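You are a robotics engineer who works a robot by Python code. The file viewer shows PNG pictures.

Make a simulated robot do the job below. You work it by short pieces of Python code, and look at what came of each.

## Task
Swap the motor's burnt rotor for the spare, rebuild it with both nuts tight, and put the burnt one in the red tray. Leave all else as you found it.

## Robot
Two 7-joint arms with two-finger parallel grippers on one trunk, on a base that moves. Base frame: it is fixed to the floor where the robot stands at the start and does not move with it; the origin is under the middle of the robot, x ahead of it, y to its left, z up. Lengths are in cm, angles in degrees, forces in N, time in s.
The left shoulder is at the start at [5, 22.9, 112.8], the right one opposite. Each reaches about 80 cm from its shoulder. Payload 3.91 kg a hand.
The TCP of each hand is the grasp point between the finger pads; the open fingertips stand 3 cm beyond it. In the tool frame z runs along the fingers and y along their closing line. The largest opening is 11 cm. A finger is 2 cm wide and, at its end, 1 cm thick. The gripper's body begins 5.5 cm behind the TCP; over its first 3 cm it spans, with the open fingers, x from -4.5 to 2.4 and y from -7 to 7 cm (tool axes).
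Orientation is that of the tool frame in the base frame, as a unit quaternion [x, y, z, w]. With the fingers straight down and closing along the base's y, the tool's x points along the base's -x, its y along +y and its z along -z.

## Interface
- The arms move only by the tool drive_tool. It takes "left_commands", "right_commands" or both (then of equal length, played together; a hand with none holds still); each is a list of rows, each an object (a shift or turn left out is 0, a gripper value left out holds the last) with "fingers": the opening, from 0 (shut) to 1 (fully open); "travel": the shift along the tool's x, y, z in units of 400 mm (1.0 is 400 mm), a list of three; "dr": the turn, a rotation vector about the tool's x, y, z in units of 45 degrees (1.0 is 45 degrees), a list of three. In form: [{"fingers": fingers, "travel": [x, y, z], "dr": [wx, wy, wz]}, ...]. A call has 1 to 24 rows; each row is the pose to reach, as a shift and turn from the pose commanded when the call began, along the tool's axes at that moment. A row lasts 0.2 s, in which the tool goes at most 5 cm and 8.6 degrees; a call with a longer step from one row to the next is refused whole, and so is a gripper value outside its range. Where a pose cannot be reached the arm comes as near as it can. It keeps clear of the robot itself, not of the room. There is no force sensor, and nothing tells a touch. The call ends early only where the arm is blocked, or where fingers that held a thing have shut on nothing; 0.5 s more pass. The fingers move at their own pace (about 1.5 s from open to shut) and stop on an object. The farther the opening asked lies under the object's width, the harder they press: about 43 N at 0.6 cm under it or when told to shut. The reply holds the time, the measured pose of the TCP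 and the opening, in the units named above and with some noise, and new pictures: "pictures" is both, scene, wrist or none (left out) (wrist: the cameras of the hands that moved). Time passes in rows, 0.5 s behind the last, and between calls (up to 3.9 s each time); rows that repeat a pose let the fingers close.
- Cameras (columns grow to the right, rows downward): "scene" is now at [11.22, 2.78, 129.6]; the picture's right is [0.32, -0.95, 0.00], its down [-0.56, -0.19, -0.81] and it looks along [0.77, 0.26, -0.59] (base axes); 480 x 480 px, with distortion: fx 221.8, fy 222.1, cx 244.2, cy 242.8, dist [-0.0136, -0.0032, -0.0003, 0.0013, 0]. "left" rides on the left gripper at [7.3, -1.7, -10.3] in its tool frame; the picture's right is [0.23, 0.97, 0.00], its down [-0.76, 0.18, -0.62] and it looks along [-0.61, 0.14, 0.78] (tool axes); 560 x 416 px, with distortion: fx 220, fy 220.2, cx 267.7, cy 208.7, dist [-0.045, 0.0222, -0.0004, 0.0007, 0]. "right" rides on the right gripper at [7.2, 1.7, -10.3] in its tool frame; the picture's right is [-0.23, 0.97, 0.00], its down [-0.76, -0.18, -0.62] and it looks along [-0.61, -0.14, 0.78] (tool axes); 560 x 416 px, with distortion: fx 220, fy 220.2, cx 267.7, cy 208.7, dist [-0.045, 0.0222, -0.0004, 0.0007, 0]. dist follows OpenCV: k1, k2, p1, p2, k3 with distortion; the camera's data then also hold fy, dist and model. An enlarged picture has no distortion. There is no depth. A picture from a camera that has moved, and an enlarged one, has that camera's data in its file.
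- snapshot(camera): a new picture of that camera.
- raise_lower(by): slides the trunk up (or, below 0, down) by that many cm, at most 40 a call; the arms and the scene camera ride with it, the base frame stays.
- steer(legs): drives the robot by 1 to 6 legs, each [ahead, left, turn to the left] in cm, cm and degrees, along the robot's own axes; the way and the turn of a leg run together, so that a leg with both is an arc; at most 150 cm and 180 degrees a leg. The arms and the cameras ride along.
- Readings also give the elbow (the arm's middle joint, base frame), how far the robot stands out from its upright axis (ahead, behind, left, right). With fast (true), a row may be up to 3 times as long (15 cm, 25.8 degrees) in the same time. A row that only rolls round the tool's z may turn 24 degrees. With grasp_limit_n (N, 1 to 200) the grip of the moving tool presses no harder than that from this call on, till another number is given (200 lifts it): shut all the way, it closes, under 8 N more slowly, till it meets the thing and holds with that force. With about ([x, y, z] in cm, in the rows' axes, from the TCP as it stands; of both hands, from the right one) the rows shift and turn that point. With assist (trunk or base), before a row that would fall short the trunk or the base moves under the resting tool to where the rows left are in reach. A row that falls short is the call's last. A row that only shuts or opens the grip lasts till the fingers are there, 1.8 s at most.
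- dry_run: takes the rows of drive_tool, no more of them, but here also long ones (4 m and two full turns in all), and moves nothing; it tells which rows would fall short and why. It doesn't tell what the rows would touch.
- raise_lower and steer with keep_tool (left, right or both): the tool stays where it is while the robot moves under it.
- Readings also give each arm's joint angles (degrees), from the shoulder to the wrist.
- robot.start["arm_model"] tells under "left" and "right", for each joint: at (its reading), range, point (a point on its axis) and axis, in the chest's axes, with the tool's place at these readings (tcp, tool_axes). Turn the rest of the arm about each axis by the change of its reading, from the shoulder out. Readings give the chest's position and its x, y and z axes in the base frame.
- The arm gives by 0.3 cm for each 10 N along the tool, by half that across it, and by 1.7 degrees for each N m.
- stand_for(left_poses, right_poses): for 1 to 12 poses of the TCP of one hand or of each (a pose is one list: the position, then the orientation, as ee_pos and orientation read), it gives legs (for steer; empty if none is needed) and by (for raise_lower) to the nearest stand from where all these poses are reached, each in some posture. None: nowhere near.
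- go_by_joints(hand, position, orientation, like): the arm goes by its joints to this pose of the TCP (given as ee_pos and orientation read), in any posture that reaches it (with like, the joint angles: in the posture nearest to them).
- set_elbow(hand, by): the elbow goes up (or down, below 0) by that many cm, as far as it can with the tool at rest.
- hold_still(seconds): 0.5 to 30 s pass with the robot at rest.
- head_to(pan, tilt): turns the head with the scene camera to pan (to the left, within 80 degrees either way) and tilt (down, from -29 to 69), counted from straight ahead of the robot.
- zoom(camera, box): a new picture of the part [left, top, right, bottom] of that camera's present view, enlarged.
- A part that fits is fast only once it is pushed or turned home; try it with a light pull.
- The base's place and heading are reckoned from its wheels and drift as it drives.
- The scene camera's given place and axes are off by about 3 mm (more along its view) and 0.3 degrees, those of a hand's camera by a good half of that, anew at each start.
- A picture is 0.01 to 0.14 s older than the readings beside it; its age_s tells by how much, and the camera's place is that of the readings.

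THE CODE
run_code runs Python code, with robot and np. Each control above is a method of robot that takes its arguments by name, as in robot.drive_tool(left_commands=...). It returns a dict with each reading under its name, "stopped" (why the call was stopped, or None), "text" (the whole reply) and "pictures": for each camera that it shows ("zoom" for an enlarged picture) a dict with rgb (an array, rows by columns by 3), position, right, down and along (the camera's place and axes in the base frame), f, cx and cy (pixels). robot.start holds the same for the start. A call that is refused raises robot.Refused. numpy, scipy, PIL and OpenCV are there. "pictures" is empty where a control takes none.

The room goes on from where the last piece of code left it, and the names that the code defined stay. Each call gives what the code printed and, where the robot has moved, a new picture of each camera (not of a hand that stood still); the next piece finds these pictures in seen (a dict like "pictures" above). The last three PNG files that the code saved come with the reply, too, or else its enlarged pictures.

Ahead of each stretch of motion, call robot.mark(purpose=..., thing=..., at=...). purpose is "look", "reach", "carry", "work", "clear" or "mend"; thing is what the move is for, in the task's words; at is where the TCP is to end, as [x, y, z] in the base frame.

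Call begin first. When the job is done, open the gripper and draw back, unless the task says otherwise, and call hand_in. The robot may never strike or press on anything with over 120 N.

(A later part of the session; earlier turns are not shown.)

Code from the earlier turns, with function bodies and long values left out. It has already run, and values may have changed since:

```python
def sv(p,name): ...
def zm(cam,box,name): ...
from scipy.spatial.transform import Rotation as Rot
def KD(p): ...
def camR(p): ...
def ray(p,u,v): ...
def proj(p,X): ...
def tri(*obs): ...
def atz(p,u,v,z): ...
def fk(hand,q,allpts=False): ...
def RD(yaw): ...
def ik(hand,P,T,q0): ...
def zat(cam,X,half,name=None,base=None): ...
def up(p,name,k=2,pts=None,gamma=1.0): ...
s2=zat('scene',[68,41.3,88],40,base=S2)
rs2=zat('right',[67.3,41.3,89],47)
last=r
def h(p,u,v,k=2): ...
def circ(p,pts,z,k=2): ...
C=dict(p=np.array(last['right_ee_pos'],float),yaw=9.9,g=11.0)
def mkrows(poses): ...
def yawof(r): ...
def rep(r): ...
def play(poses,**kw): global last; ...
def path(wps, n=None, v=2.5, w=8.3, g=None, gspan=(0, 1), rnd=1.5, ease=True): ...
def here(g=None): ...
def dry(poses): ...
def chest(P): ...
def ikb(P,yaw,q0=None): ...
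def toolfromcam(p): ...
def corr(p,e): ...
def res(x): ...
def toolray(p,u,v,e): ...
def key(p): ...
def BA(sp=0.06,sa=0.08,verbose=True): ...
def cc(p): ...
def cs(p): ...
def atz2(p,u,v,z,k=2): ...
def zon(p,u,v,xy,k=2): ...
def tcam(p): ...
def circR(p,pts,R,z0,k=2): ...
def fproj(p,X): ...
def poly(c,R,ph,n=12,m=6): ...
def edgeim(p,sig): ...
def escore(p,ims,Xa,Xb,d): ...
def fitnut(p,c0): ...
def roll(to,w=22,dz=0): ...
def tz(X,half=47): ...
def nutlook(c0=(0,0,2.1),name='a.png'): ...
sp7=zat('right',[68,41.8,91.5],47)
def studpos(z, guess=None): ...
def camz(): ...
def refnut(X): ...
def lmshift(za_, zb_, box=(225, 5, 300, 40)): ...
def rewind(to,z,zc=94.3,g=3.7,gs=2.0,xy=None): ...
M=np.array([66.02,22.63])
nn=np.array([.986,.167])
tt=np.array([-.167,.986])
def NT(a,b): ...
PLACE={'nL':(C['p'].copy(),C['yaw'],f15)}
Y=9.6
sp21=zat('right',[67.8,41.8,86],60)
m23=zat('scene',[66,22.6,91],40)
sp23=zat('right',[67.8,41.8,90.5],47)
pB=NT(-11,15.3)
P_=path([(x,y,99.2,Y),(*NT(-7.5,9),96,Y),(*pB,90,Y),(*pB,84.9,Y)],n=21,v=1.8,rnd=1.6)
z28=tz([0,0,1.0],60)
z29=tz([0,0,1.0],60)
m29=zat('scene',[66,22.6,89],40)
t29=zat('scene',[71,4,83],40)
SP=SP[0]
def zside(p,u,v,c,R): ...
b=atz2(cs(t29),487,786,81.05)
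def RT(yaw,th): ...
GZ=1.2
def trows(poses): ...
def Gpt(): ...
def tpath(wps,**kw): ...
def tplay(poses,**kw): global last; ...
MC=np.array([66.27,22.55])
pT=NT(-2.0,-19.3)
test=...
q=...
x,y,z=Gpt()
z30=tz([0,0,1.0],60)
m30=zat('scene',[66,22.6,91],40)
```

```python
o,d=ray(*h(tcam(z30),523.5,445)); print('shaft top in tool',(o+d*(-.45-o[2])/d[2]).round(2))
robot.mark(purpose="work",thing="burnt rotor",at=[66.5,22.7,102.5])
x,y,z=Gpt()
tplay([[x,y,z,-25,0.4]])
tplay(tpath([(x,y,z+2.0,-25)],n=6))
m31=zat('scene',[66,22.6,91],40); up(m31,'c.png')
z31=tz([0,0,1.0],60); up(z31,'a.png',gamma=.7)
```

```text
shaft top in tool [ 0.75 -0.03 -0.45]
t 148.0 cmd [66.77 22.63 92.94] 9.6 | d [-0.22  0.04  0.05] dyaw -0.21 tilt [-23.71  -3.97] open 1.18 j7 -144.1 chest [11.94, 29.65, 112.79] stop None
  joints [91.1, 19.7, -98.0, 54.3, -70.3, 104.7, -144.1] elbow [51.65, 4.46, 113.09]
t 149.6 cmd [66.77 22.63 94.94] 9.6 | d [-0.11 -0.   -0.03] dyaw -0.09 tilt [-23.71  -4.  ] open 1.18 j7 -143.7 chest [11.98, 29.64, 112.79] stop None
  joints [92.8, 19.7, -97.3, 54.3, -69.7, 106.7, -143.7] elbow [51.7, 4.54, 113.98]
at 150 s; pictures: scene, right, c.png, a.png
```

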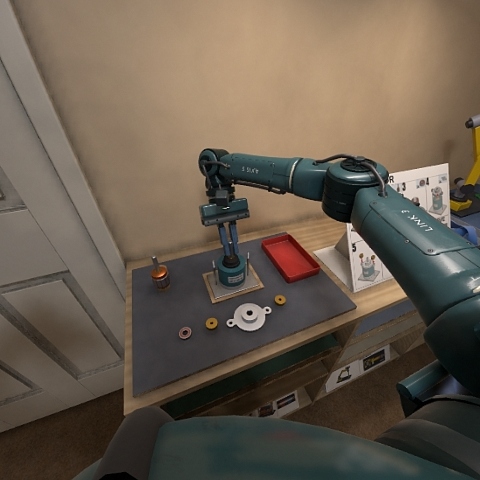

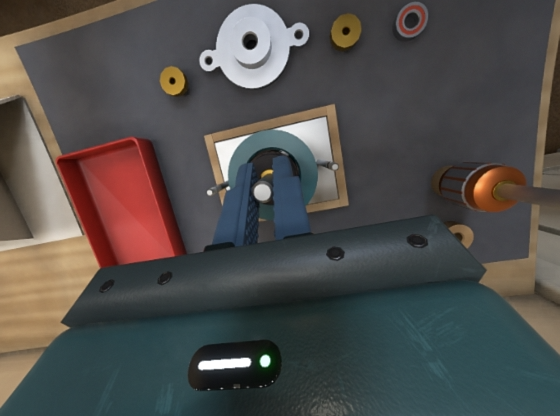

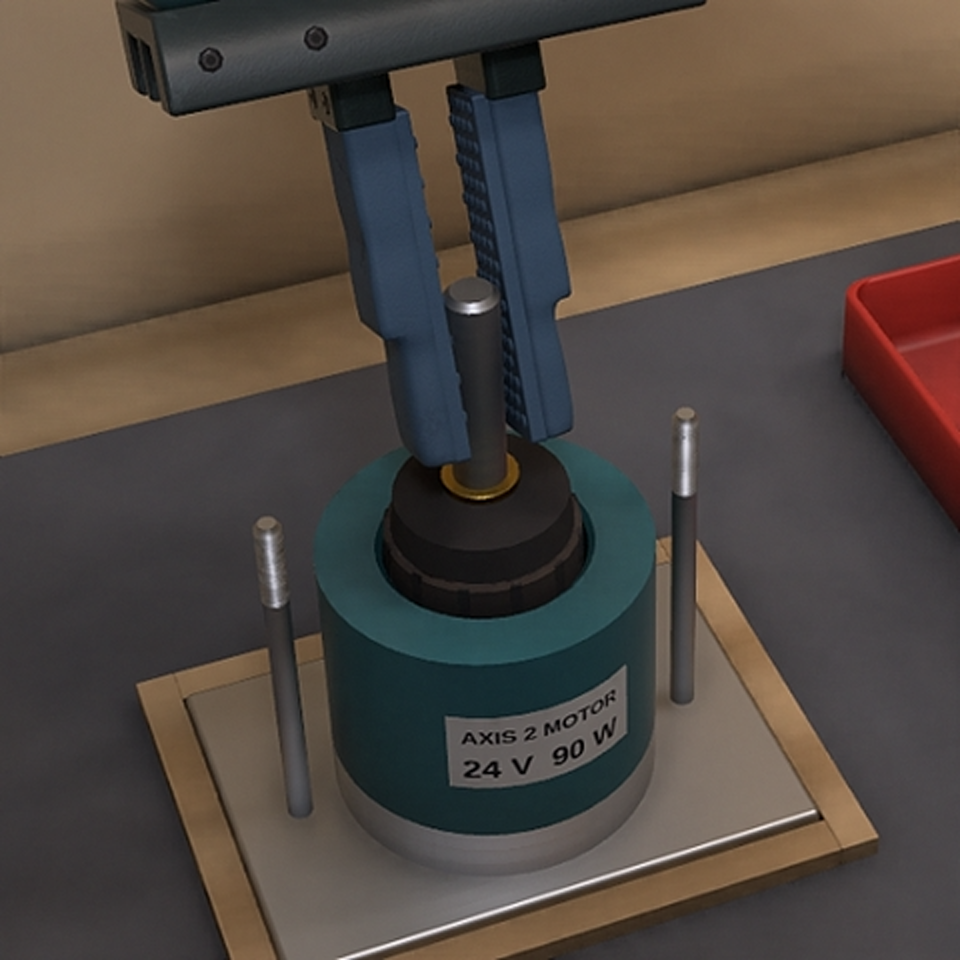

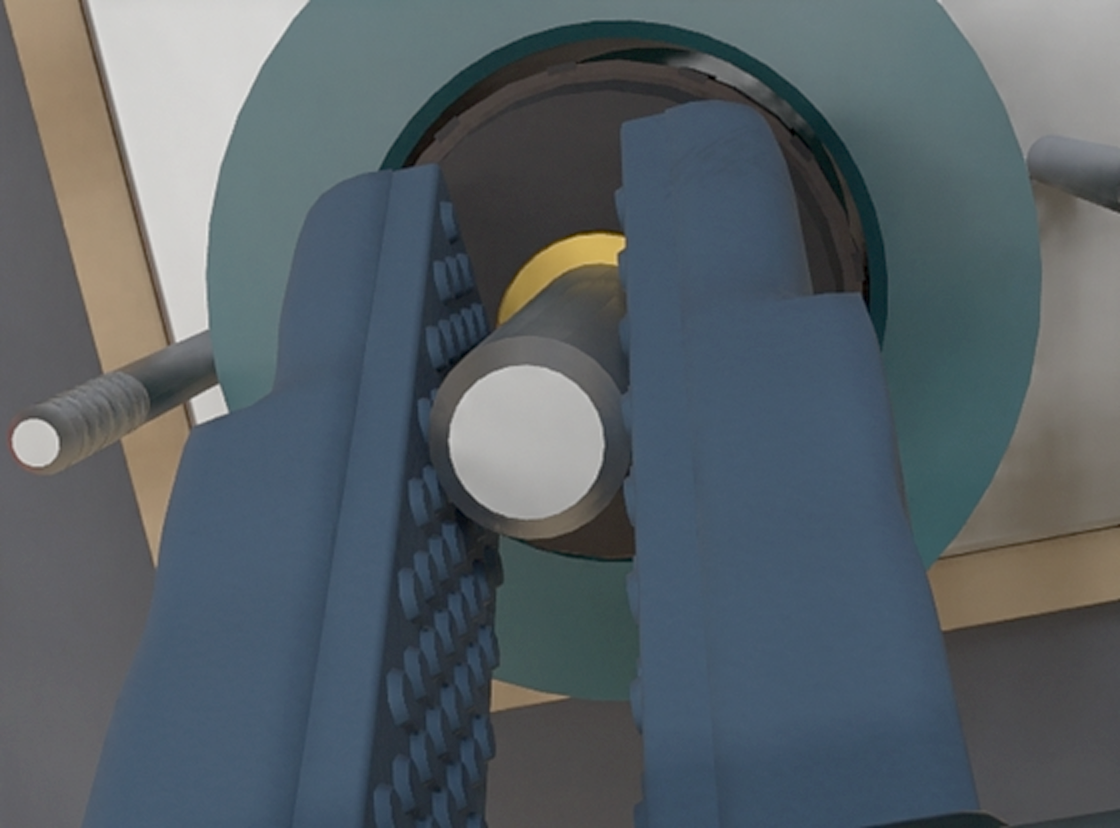

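```python
pT=NT(-2.3,-19.7)
robot.mark(purpose="carry",thing="burnt rotor",at=[66.0,2.7,85.8])
x,y,z=Gpt()
P_=tpath([(x,y,100.8,-25),(*NT(0,-1.5),102.6,-19),(*NT(-1.5,-12),100.5,22),(*pT,94,48),(*pT,87.5,53)],n=24,v=1.7,w=6,rnd=1.5)
print(np.array([q[:4] for q in P_]).round(1))
print(robot.dry_run(right_commands=trows(P_)[0])['text'])
tplay(P_)
t32=zat('scene',[68,3,86],50); up(t32,'b.png')
m32=zat('scene',[66,22.6,88],40); up(m32,'c.png')
z32=tz([0,0,1.0],60); up(z32,'a.png',gamma=.7)
```

```text
[[ 66.3  22.6  94.4 -25. ]
 [ 66.3  22.6  95.7 -25. ]
 [ 66.3  22.6  97.4 -25. ]
 [ 66.3  22.6  99.1 -25. ]
 [ 66.3  22.3 100.7 -23.9]
 [ 66.3  21.5 101.9 -20.5]
 [ 66.3  20.2 102.4 -15.2]
 [ 66.3  18.6 102.1  -9.3]
 [ 66.4  17.1 101.8  -3.3]
 [ 66.4  15.6 101.5   2.6]
 [ 66.5  14.  101.2   8.6]
 [ 66.5  12.5 100.9  14.5]
 [ 66.5  11.  100.5  20.3]
 [ 66.6   9.6  99.7  25.2]
 [ 66.7   8.3  98.6  29.6]
 [ 66.8   7.   97.5  33.9]
 [ 66.9   5.7  96.4  38.2]
 [ 66.9   4.4  95.4  42.6]
 [ 67.    3.3  94.2  46.5]
 [ 67.    2.8  92.7  48.9]
 [ 67.    2.8  91.   50.3]
 [ 67.    2.8  89.4  51.6]
 [ 67.    2.8  88.1  52.5]
 [ 67.    2.8  87.5  53. ]]
every row is in reach
t 155.8 cmd [66.1   2.66 88.22] 9.6 | d [-0.02  0.09  0.13] dyaw -0.23 tilt [44.98  7.64] open 1.18 j7 -100.7 chest [11.98, 29.63, 112.72] stop None
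  joints [83.4, 80.6, -109.2, 120.4, -161.8, 40.4, -100.7] elbow [32.52, -20.45, 111.26]
at 156 s; pictures: scene, right, b.png, c.png, a.png
```

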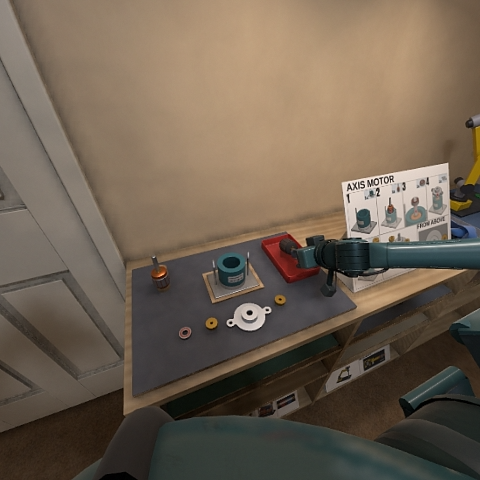

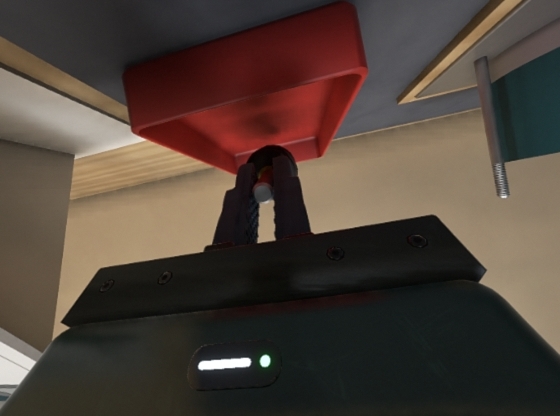

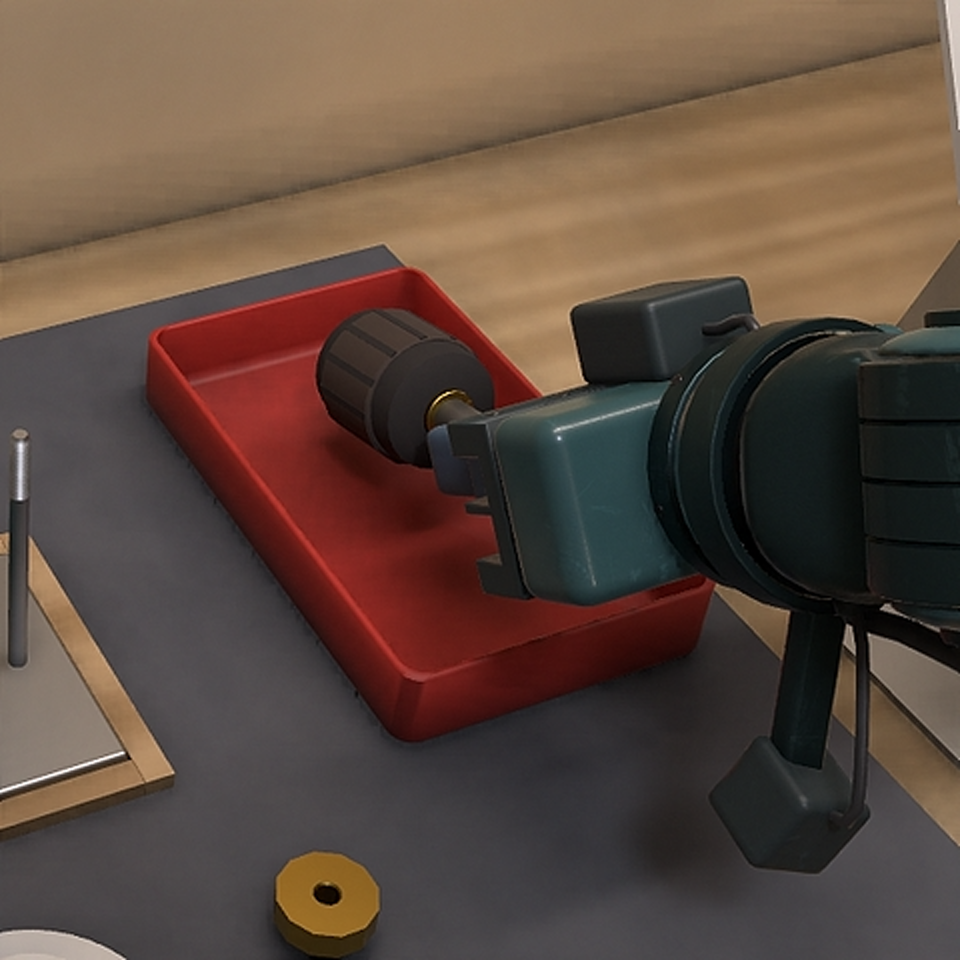

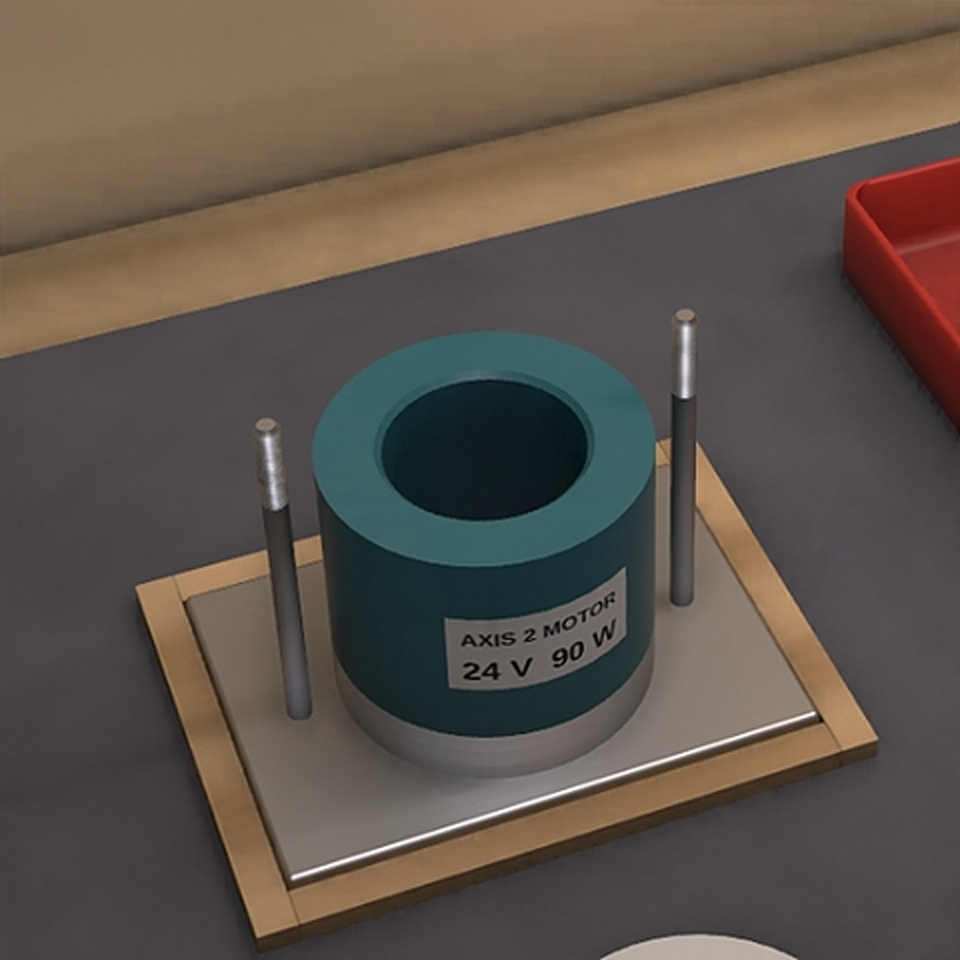

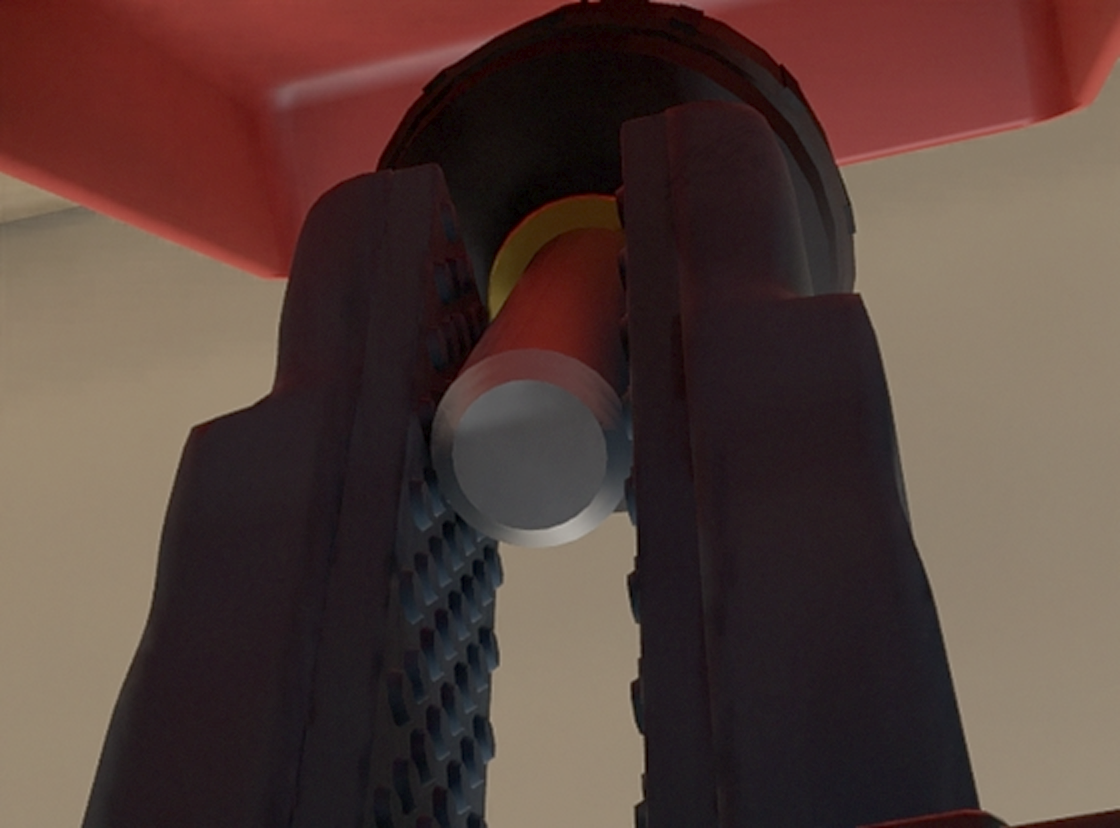

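```python
print(z32['position'])
P_=tpath([(*pT,85.0,53)],n=6)
print(robot.dry_run(right_commands=trows(P_)[0])['text'])
tplay(P_)
z33=tz([0,0,1.0],60); up(z33,'a.png',gamma=.7)
tplay([[*pT,85.0,53,2.8]])
t33=zat('scene',[68,3,86],50); up(t33,'b.png')
```

```text
[53.13  2.32 88.75]
every row is in reach
t 157.4 cmd [66.1   2.66 85.72] 9.6 | d [-0.24  0.1   0.65] dyaw -0.42 tilt [45.88  7.87] open 1.18 j7 -104.4 chest [11.9, 29.57, 112.76] stop None
  joints [40.1, 79.2, -66.6, 118.8, -166.3, 40.2, -104.4] elbow [31.35, -20.65, 107.59]
t 158.8 cmd [66.1   2.66 85.72] 9.6 | d [-0.07 -0.07  0.13] dyaw 0.32 tilt [45.17  7.56] open 2.77 j7 -106.5 chest [11.95, 29.57, 112.74] stop None
  joints [41.0, 78.4, -67.3, 118.1, -164.4, 41.0, -106.5] elbow [31.58, -20.58, 107.28]
at 159 s; pictures: scene, right, a.png, b.png
```

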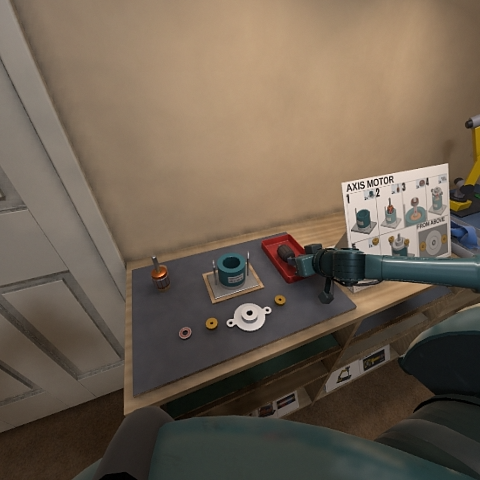

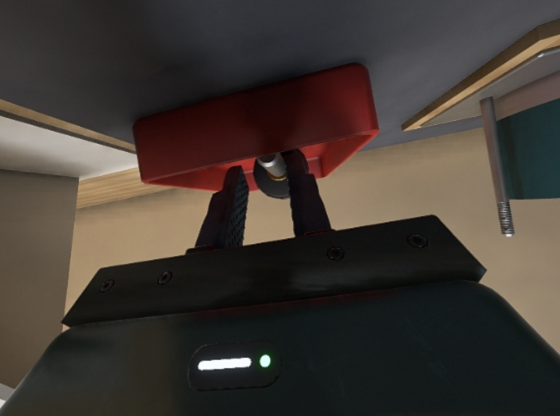

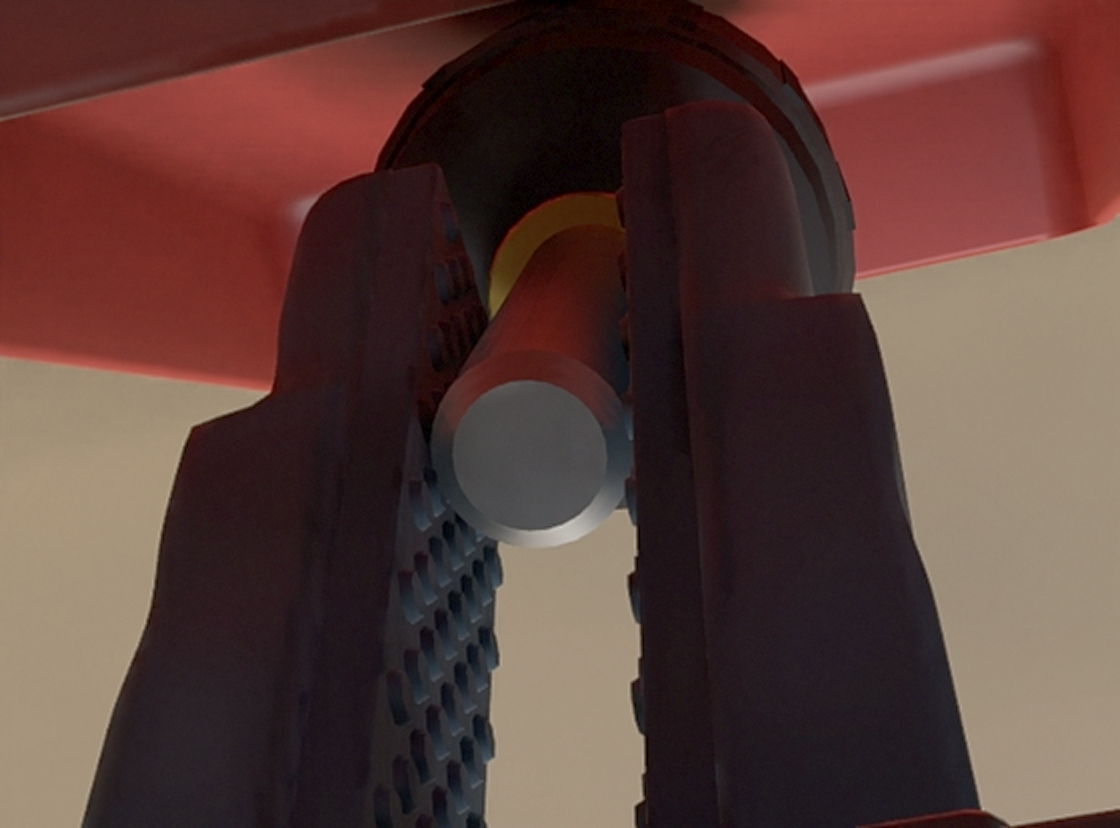

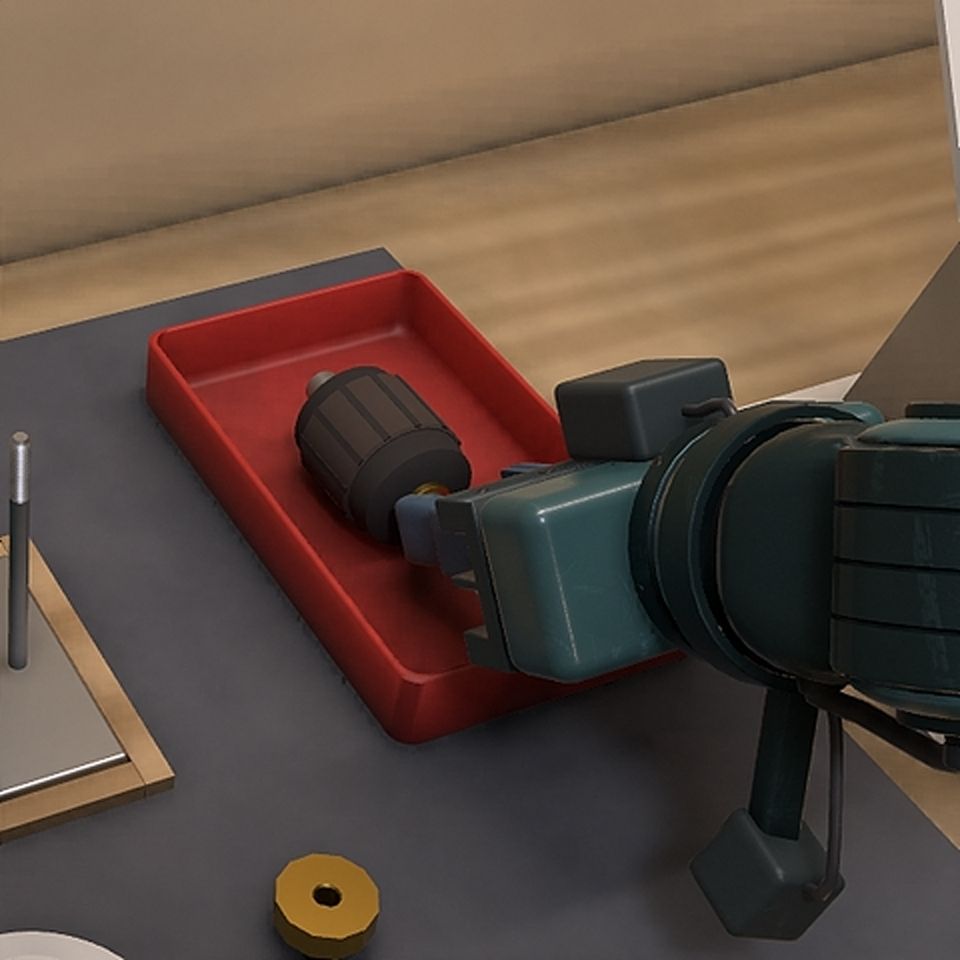

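```python
robot.mark(purpose="reach",thing="spare rotor",at=[67.8,41.8,92.25])
SC=SP[:2]+np.array([.22,-.05])
P_=tpath([(*NT(-3.2,-19.7),90.5,48),(*NT(-1,-8),96,18),(*NT(3,10),97,0),(*SC,96.5,0),(*SC,91.0,0)],n=24,v=2.5,w=6,rnd=2.0)
print(np.array([q[:4] for q in P_]).round(1)[[0,1,2,3,4,5,6,7,8,9,-5,-4,-3,-2,-1]])
print(robot.dry_run(right_commands=trows(P_)[0])['text'])
tplay(P_)
z34=tz([0,0,1.0],60); up(z34,'a.png',gamma=.7)
s34=zat('scene',[67.8,41.8,88],40); up(s34,'b.png')
t34=zat('scene',[70,4,83],40); up(t34,'c.png')
```

```text
[[66.9  2.8 85.8 52.3]
 [66.6  2.8 87.5 50.7]
 [66.3  2.9 89.7 48.3]
 [66.2  4.2 91.1 44.3]
 [66.2  6.2 92.1 39. ]
 [66.3  8.3 93.1 33.7]
 [66.3 10.4 94.1 28.4]
 [66.3 12.5 95.1 23.1]
 [66.4 14.7 95.8 18.6]
 [66.5 17.  96.1 15.7]
 [67.9 40.  96.6  0. ]
 [68.  41.4 95.6  0. ]
 [68.  41.7 93.5  0. ]
 [68.  41.7 91.8  0. ]
 [68.  41.7 91.   0. ]]
every row is in reach
t 164.0 cmd [68.05 41.72 92.2 ] 9.6 | d [-0.25 -0.    0.04] dyaw 0.04 tilt [0.11 0.01] open 2.76 j7 -132.2 chest [11.96, 29.57, 112.76] stop None
  joints [82.7, -4.6, -76.5, 44.5, -105.2, 94.5, -132.2] elbow [50.26, 17.5, 109.38]
at 164 s; pictures: scene, right, a.png, b.png, c.png
```

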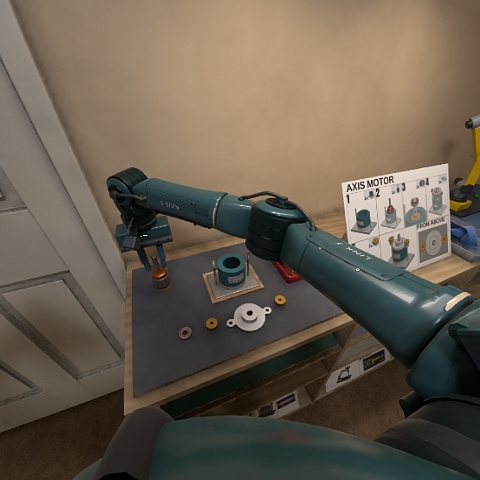

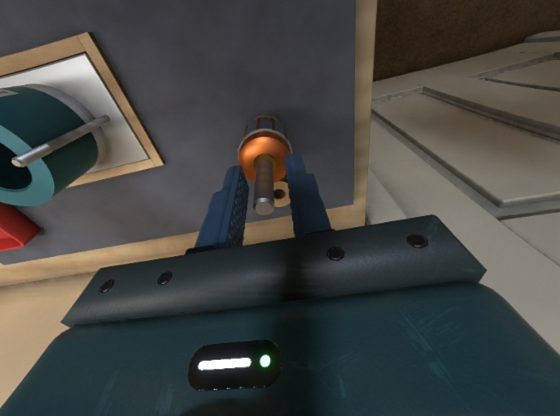

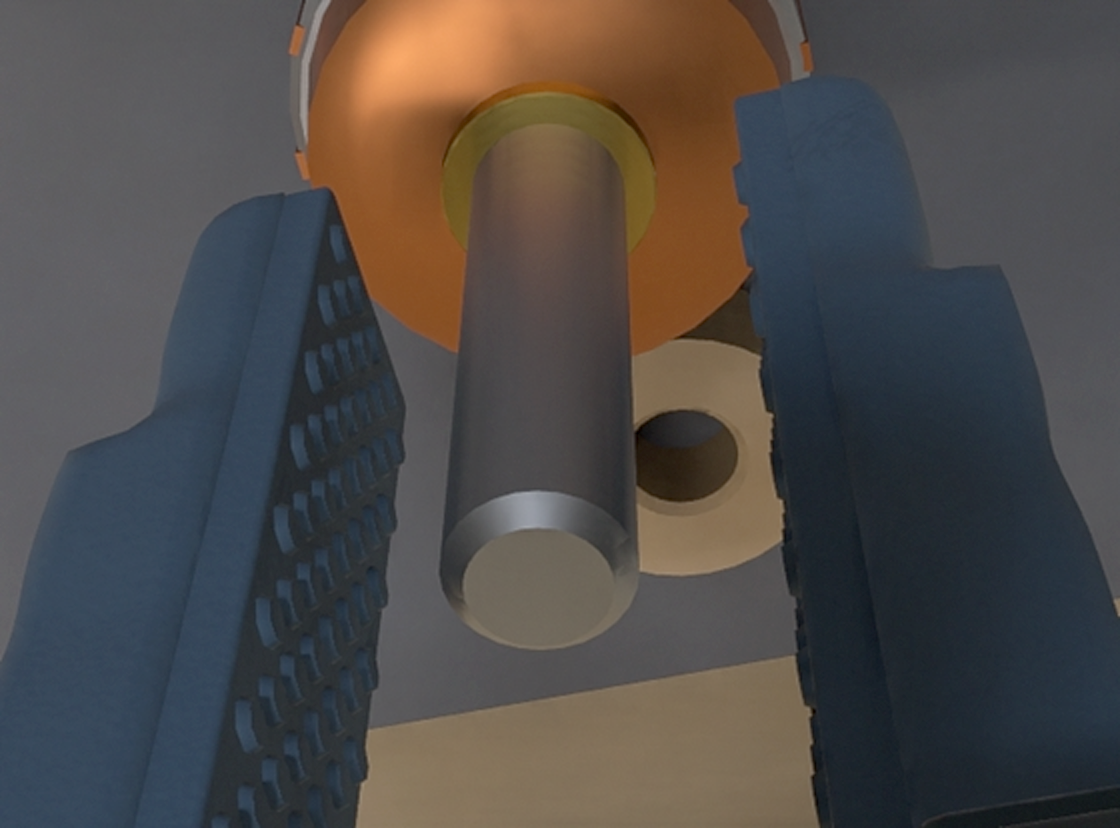

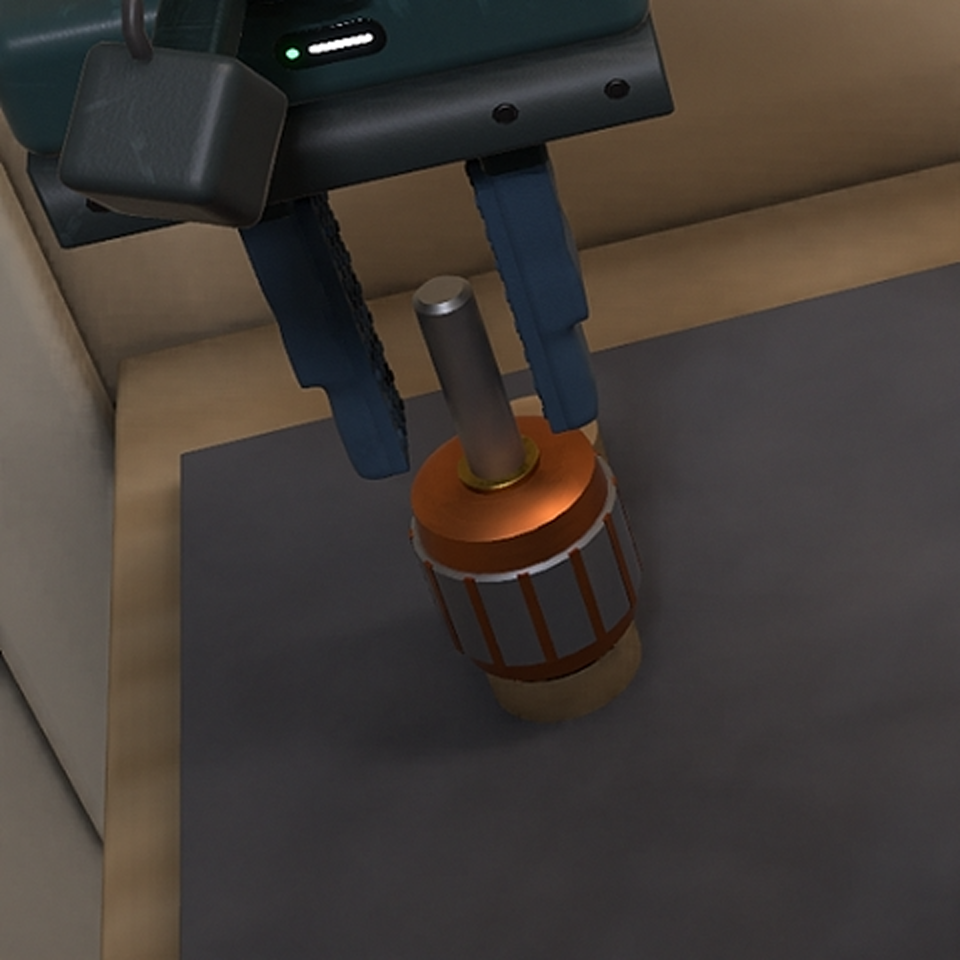

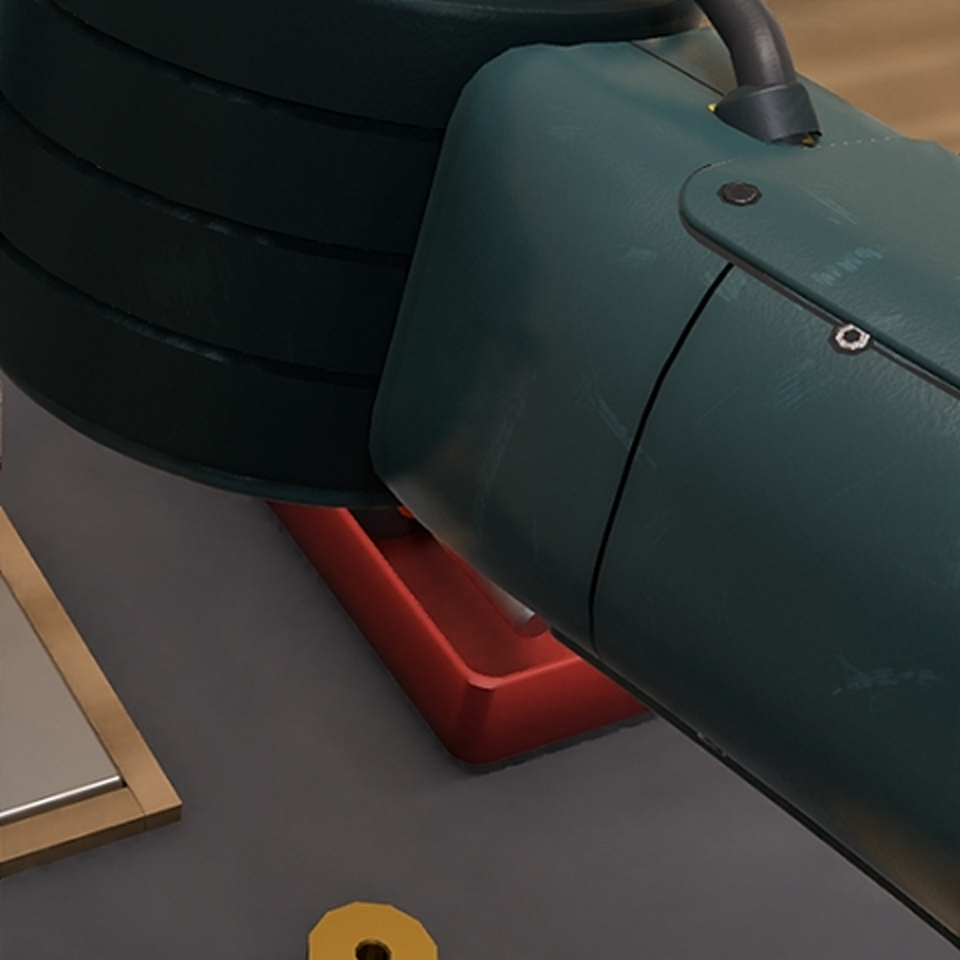

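```python
T=tcam(z34); shf=circR(T,[(462,588),(540,527),(616,590),(540,649)],.455,-.7); print(shf[:2], atz2(T,539,589,-.7), atz2(T,549,189,4.35))
d=RD(Y)@np.r_[0,shf[0][1],0]; x,y,z=C['p']+d
play([[x,y,z,Y,2.0],[x,y,z,Y,0.4]])
z35=tz([0,0,1.0],60)
robot.mark(purpose="carry",thing="spare rotor",at=[66.0,22.6,93.0])
P_=path([(x,y,97.0,Y),(*NT(3.2,12.5),103.2,Y),(*(MC+tt*1.0),103.2,Y),(*MC,102.2,Y),(*MC,99.0,Y)],n=22,v=1.6,rnd=1.6)
print(np.array([q[:3] for q in P_]).round(2)[[0,1,2,3,4,-7,-6,-5,-4,-3,-2,-1]])
play(P_)
z36=tz([0,0,1.0],60); print('slip',lmshift(z35,z36,(230,35,320,75)))
z36b=tz([0,0,8.0],47); up(z36b,'a.png',gamma=.7)
m36=zat('scene',[66,22.6,91],40); up(m36,'c.png'); up(z36,'b.png',gamma=.7)
```

```text
(array([ 0.005, -0.117, -0.855]), 0.002) [-0.11012257 -0.14785004 -0.7       ] [-0.07324544 -0.13615885  4.35      ]
t 164.7 cmd [68.07 41.6  92.2 ] 9.6 | d [-0.16  0.07  0.18] dyaw 0.04 tilt [0.11 0.01] open 1.16 j7 -132.2 chest [11.96, 29.57, 112.76] stop None
[[ 68.07  41.6   92.72]
 [ 68.07  41.6   93.84]
 [ 68.07  41.6   95.34]
 [ 68.03  41.35  96.72]
 [ 67.92  40.66  97.93]
 [ 66.35  26.53 103.2 ]
 [ 66.23  25.04 103.19]
 [ 66.19  23.7  102.89]
 [ 66.22  22.84 102.01]
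 [ 66.27  22.55 100.64]
 [ 66.27  22.55  99.52]
 [ 66.27  22.55  99.  ]]
t 169.5 cmd [66.27 22.55 99.  ] 9.6 | d [0.09 0.06 0.07] dyaw 0.04 tilt [0. 0.] open 1.16 j7 -128.6 chest [11.99, 29.57, 112.5] stop None
slip (0, 0.94)
at 169 s; pictures: scene, right, a.png, c.png, b.png
```

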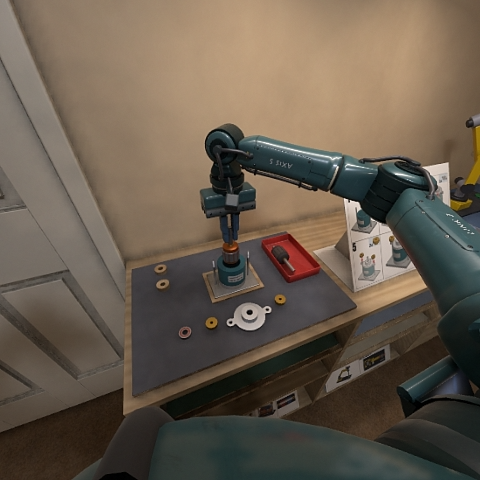

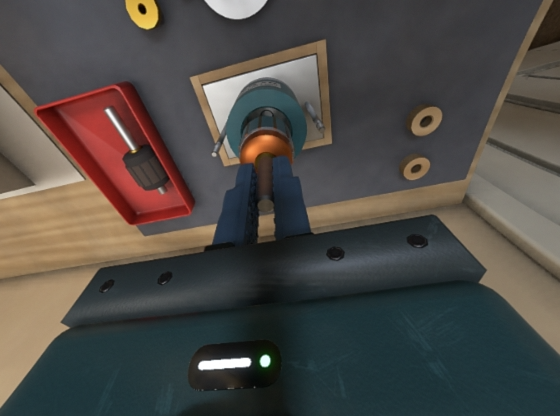

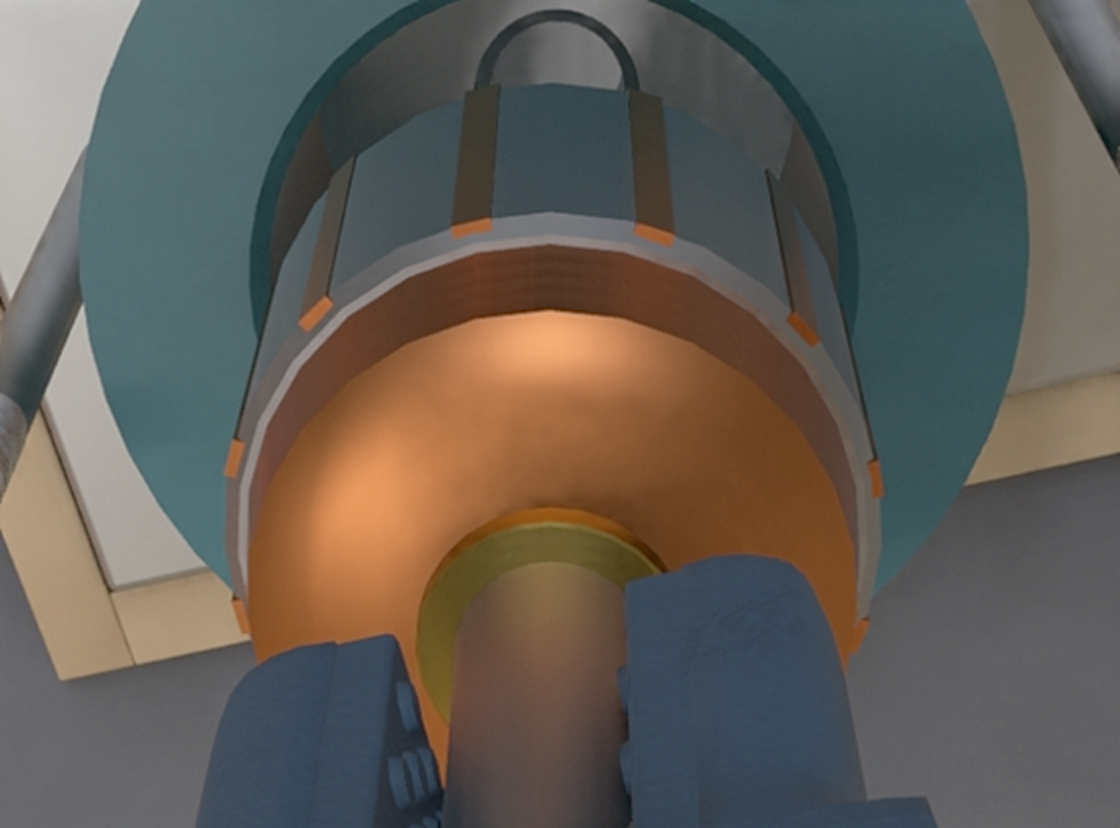

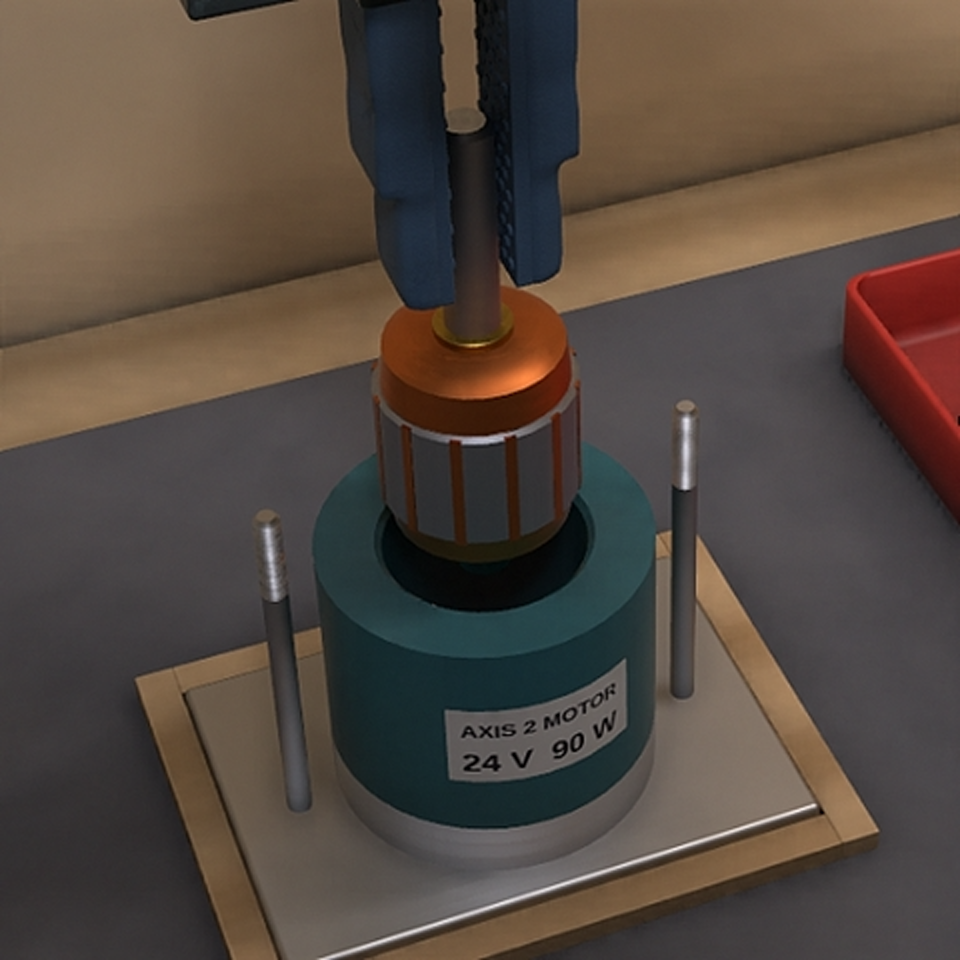

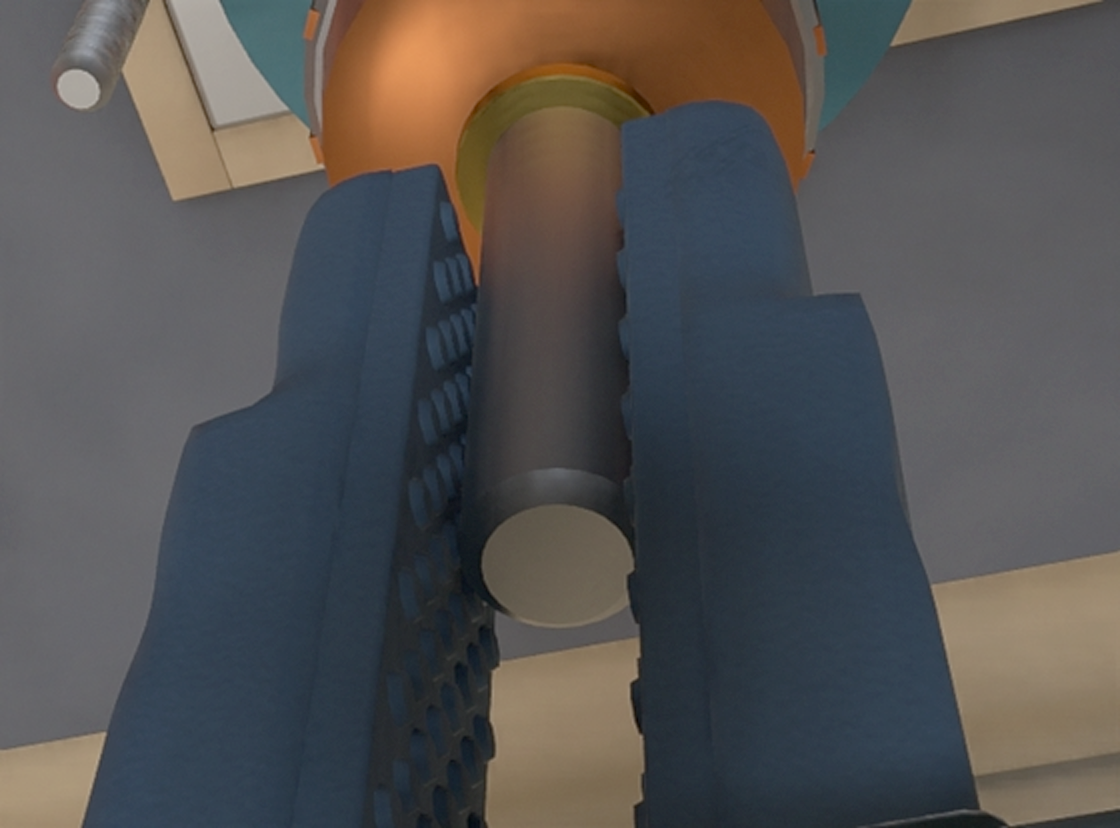

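```python
T=tcam(z36b)
HO=[(140,0),(100,100),(80,250),(95,390),(160,525),(225,592),(880,588),(965,485),(1015,360),(1029,240),(1012,100),(970,0)]
print('housing',circR(T,HO,3.83,10.4)[:2],circ(T,HO,10.42)[0])
HI=[(250,270),(275,160),(350,50),(420,0),(700,0),(790,80),(845,180),(859,280)]
print('bore mouth',circ(T,HI,10.42)[0], circ(T,[(272,270),(300,150),(370,55),(455,2),(660,2),(770,85),(822,180)],10.6)[0])
LT=[(239,615),(234,457),(316,313),(472,228),(654,235),(803,329),(876,478),(861,636)]
for z in (5.8,5.95,6.1): print('lam top',z,circ(T,LT,z)[0])
print('lam bottom',circ(T,[(355,155),(466,92),(500,85),(552,82),(629,90),(663,98),(768,170)],8.7)[0])
print('hole',circ(T,[(474,85),(495,35),(556,9),(615,33),(639,88)],15.6)[0])
T=tcam(z36); print('top',circR(T,[(481,563),(556,504),(635,566),(558,626)],.455,-.7)[:2],atz2(T,558,565,-.65),atz2(T,562,172,4.43))
Sx=cs(m36)
print('scene housing',circ(Sx,[(313,545),(490,657),(656,530),(380,631),(610,614),(375,455),(600,448)],88.63)[0])
print('scene top',atz2(Sx,464,121,99.7),'collar',atz2(Sx,473,320,94.62),'lam',circ(Sx,[(378,397),(407,430),(456,443),(511,439),(556,417),(578,385)],93.1)[0])
print('top',tri(h(cc(z36),558,565),h(Sx,464,121)),'studR',tri(h(cc(z36),78,89),h(Sx,685,406)))
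```

```text
housing (array([ 0.077, -0.015, 10.357]), 0.053) [ 0.055 -0.02   3.842]
bore mouth [0.084 0.016 2.447] [0.09  0.009 2.284]
lam top 5.8 [-0.008 -0.005  2.189]
lam top 5.95 [-0.076 -0.022  2.209]
lam top 6.1 [-0.143 -0.039  2.23 ]
lam bottom [-0.035 -0.014  2.239]
hole [0.154 0.01  0.801]
top (array([ 0.054,  0.008, -0.732]), 0.0) [ 0.00290076 -0.00435151 -0.65      ] [ 0.00770208 -0.01167545  4.43      ]
scene housing [66.124 22.601  3.793]
scene top [66.11952107 22.63896458 99.7       ] collar [66.22001781 22.64538556 94.62      ] lam [66.179 22.633  2.166]
top (array([66.14, 22.69, 99.69]), [0.05, 0.05]) studR (array([66.84, 17.94, 90.9 ]), [0.03, 0.03])
at 169 s; pictures: none, as the robot has not moved
```

```python
xy=MC-nn*.08
zs=[98.85,98.3,97.6,96.8,96.0,95.4,95.0,94.7,94.4,94.0,93.6,93.3,93.05,92.9,92.8]
play([[*xy,z,Y,None] for z in zs])
z37=tz([0,0,1.0],60); print('slip',lmshift(z36,z37,(230,25,320,75)),toolfromcam(z37)[0]-C['p'])
m37=zat('scene',[66,22.6,91],40); up(m37,'c.png'); up(z37,'a.png',gamma=.7)
```

```text
t 172.6 cmd [66.19 22.54 92.8 ] 9.6 | d [-0.19 -0.03  0.34] dyaw 0.04 tilt [0.11 0.01] open 1.16 j7 -128.4 chest [11.95, 29.57, 112.51] stop None
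slip (0, 0.99) [-0.2008846  -0.00633006  0.29918326]
at 173 s; pictures: scene, right, c.png, a.png
```

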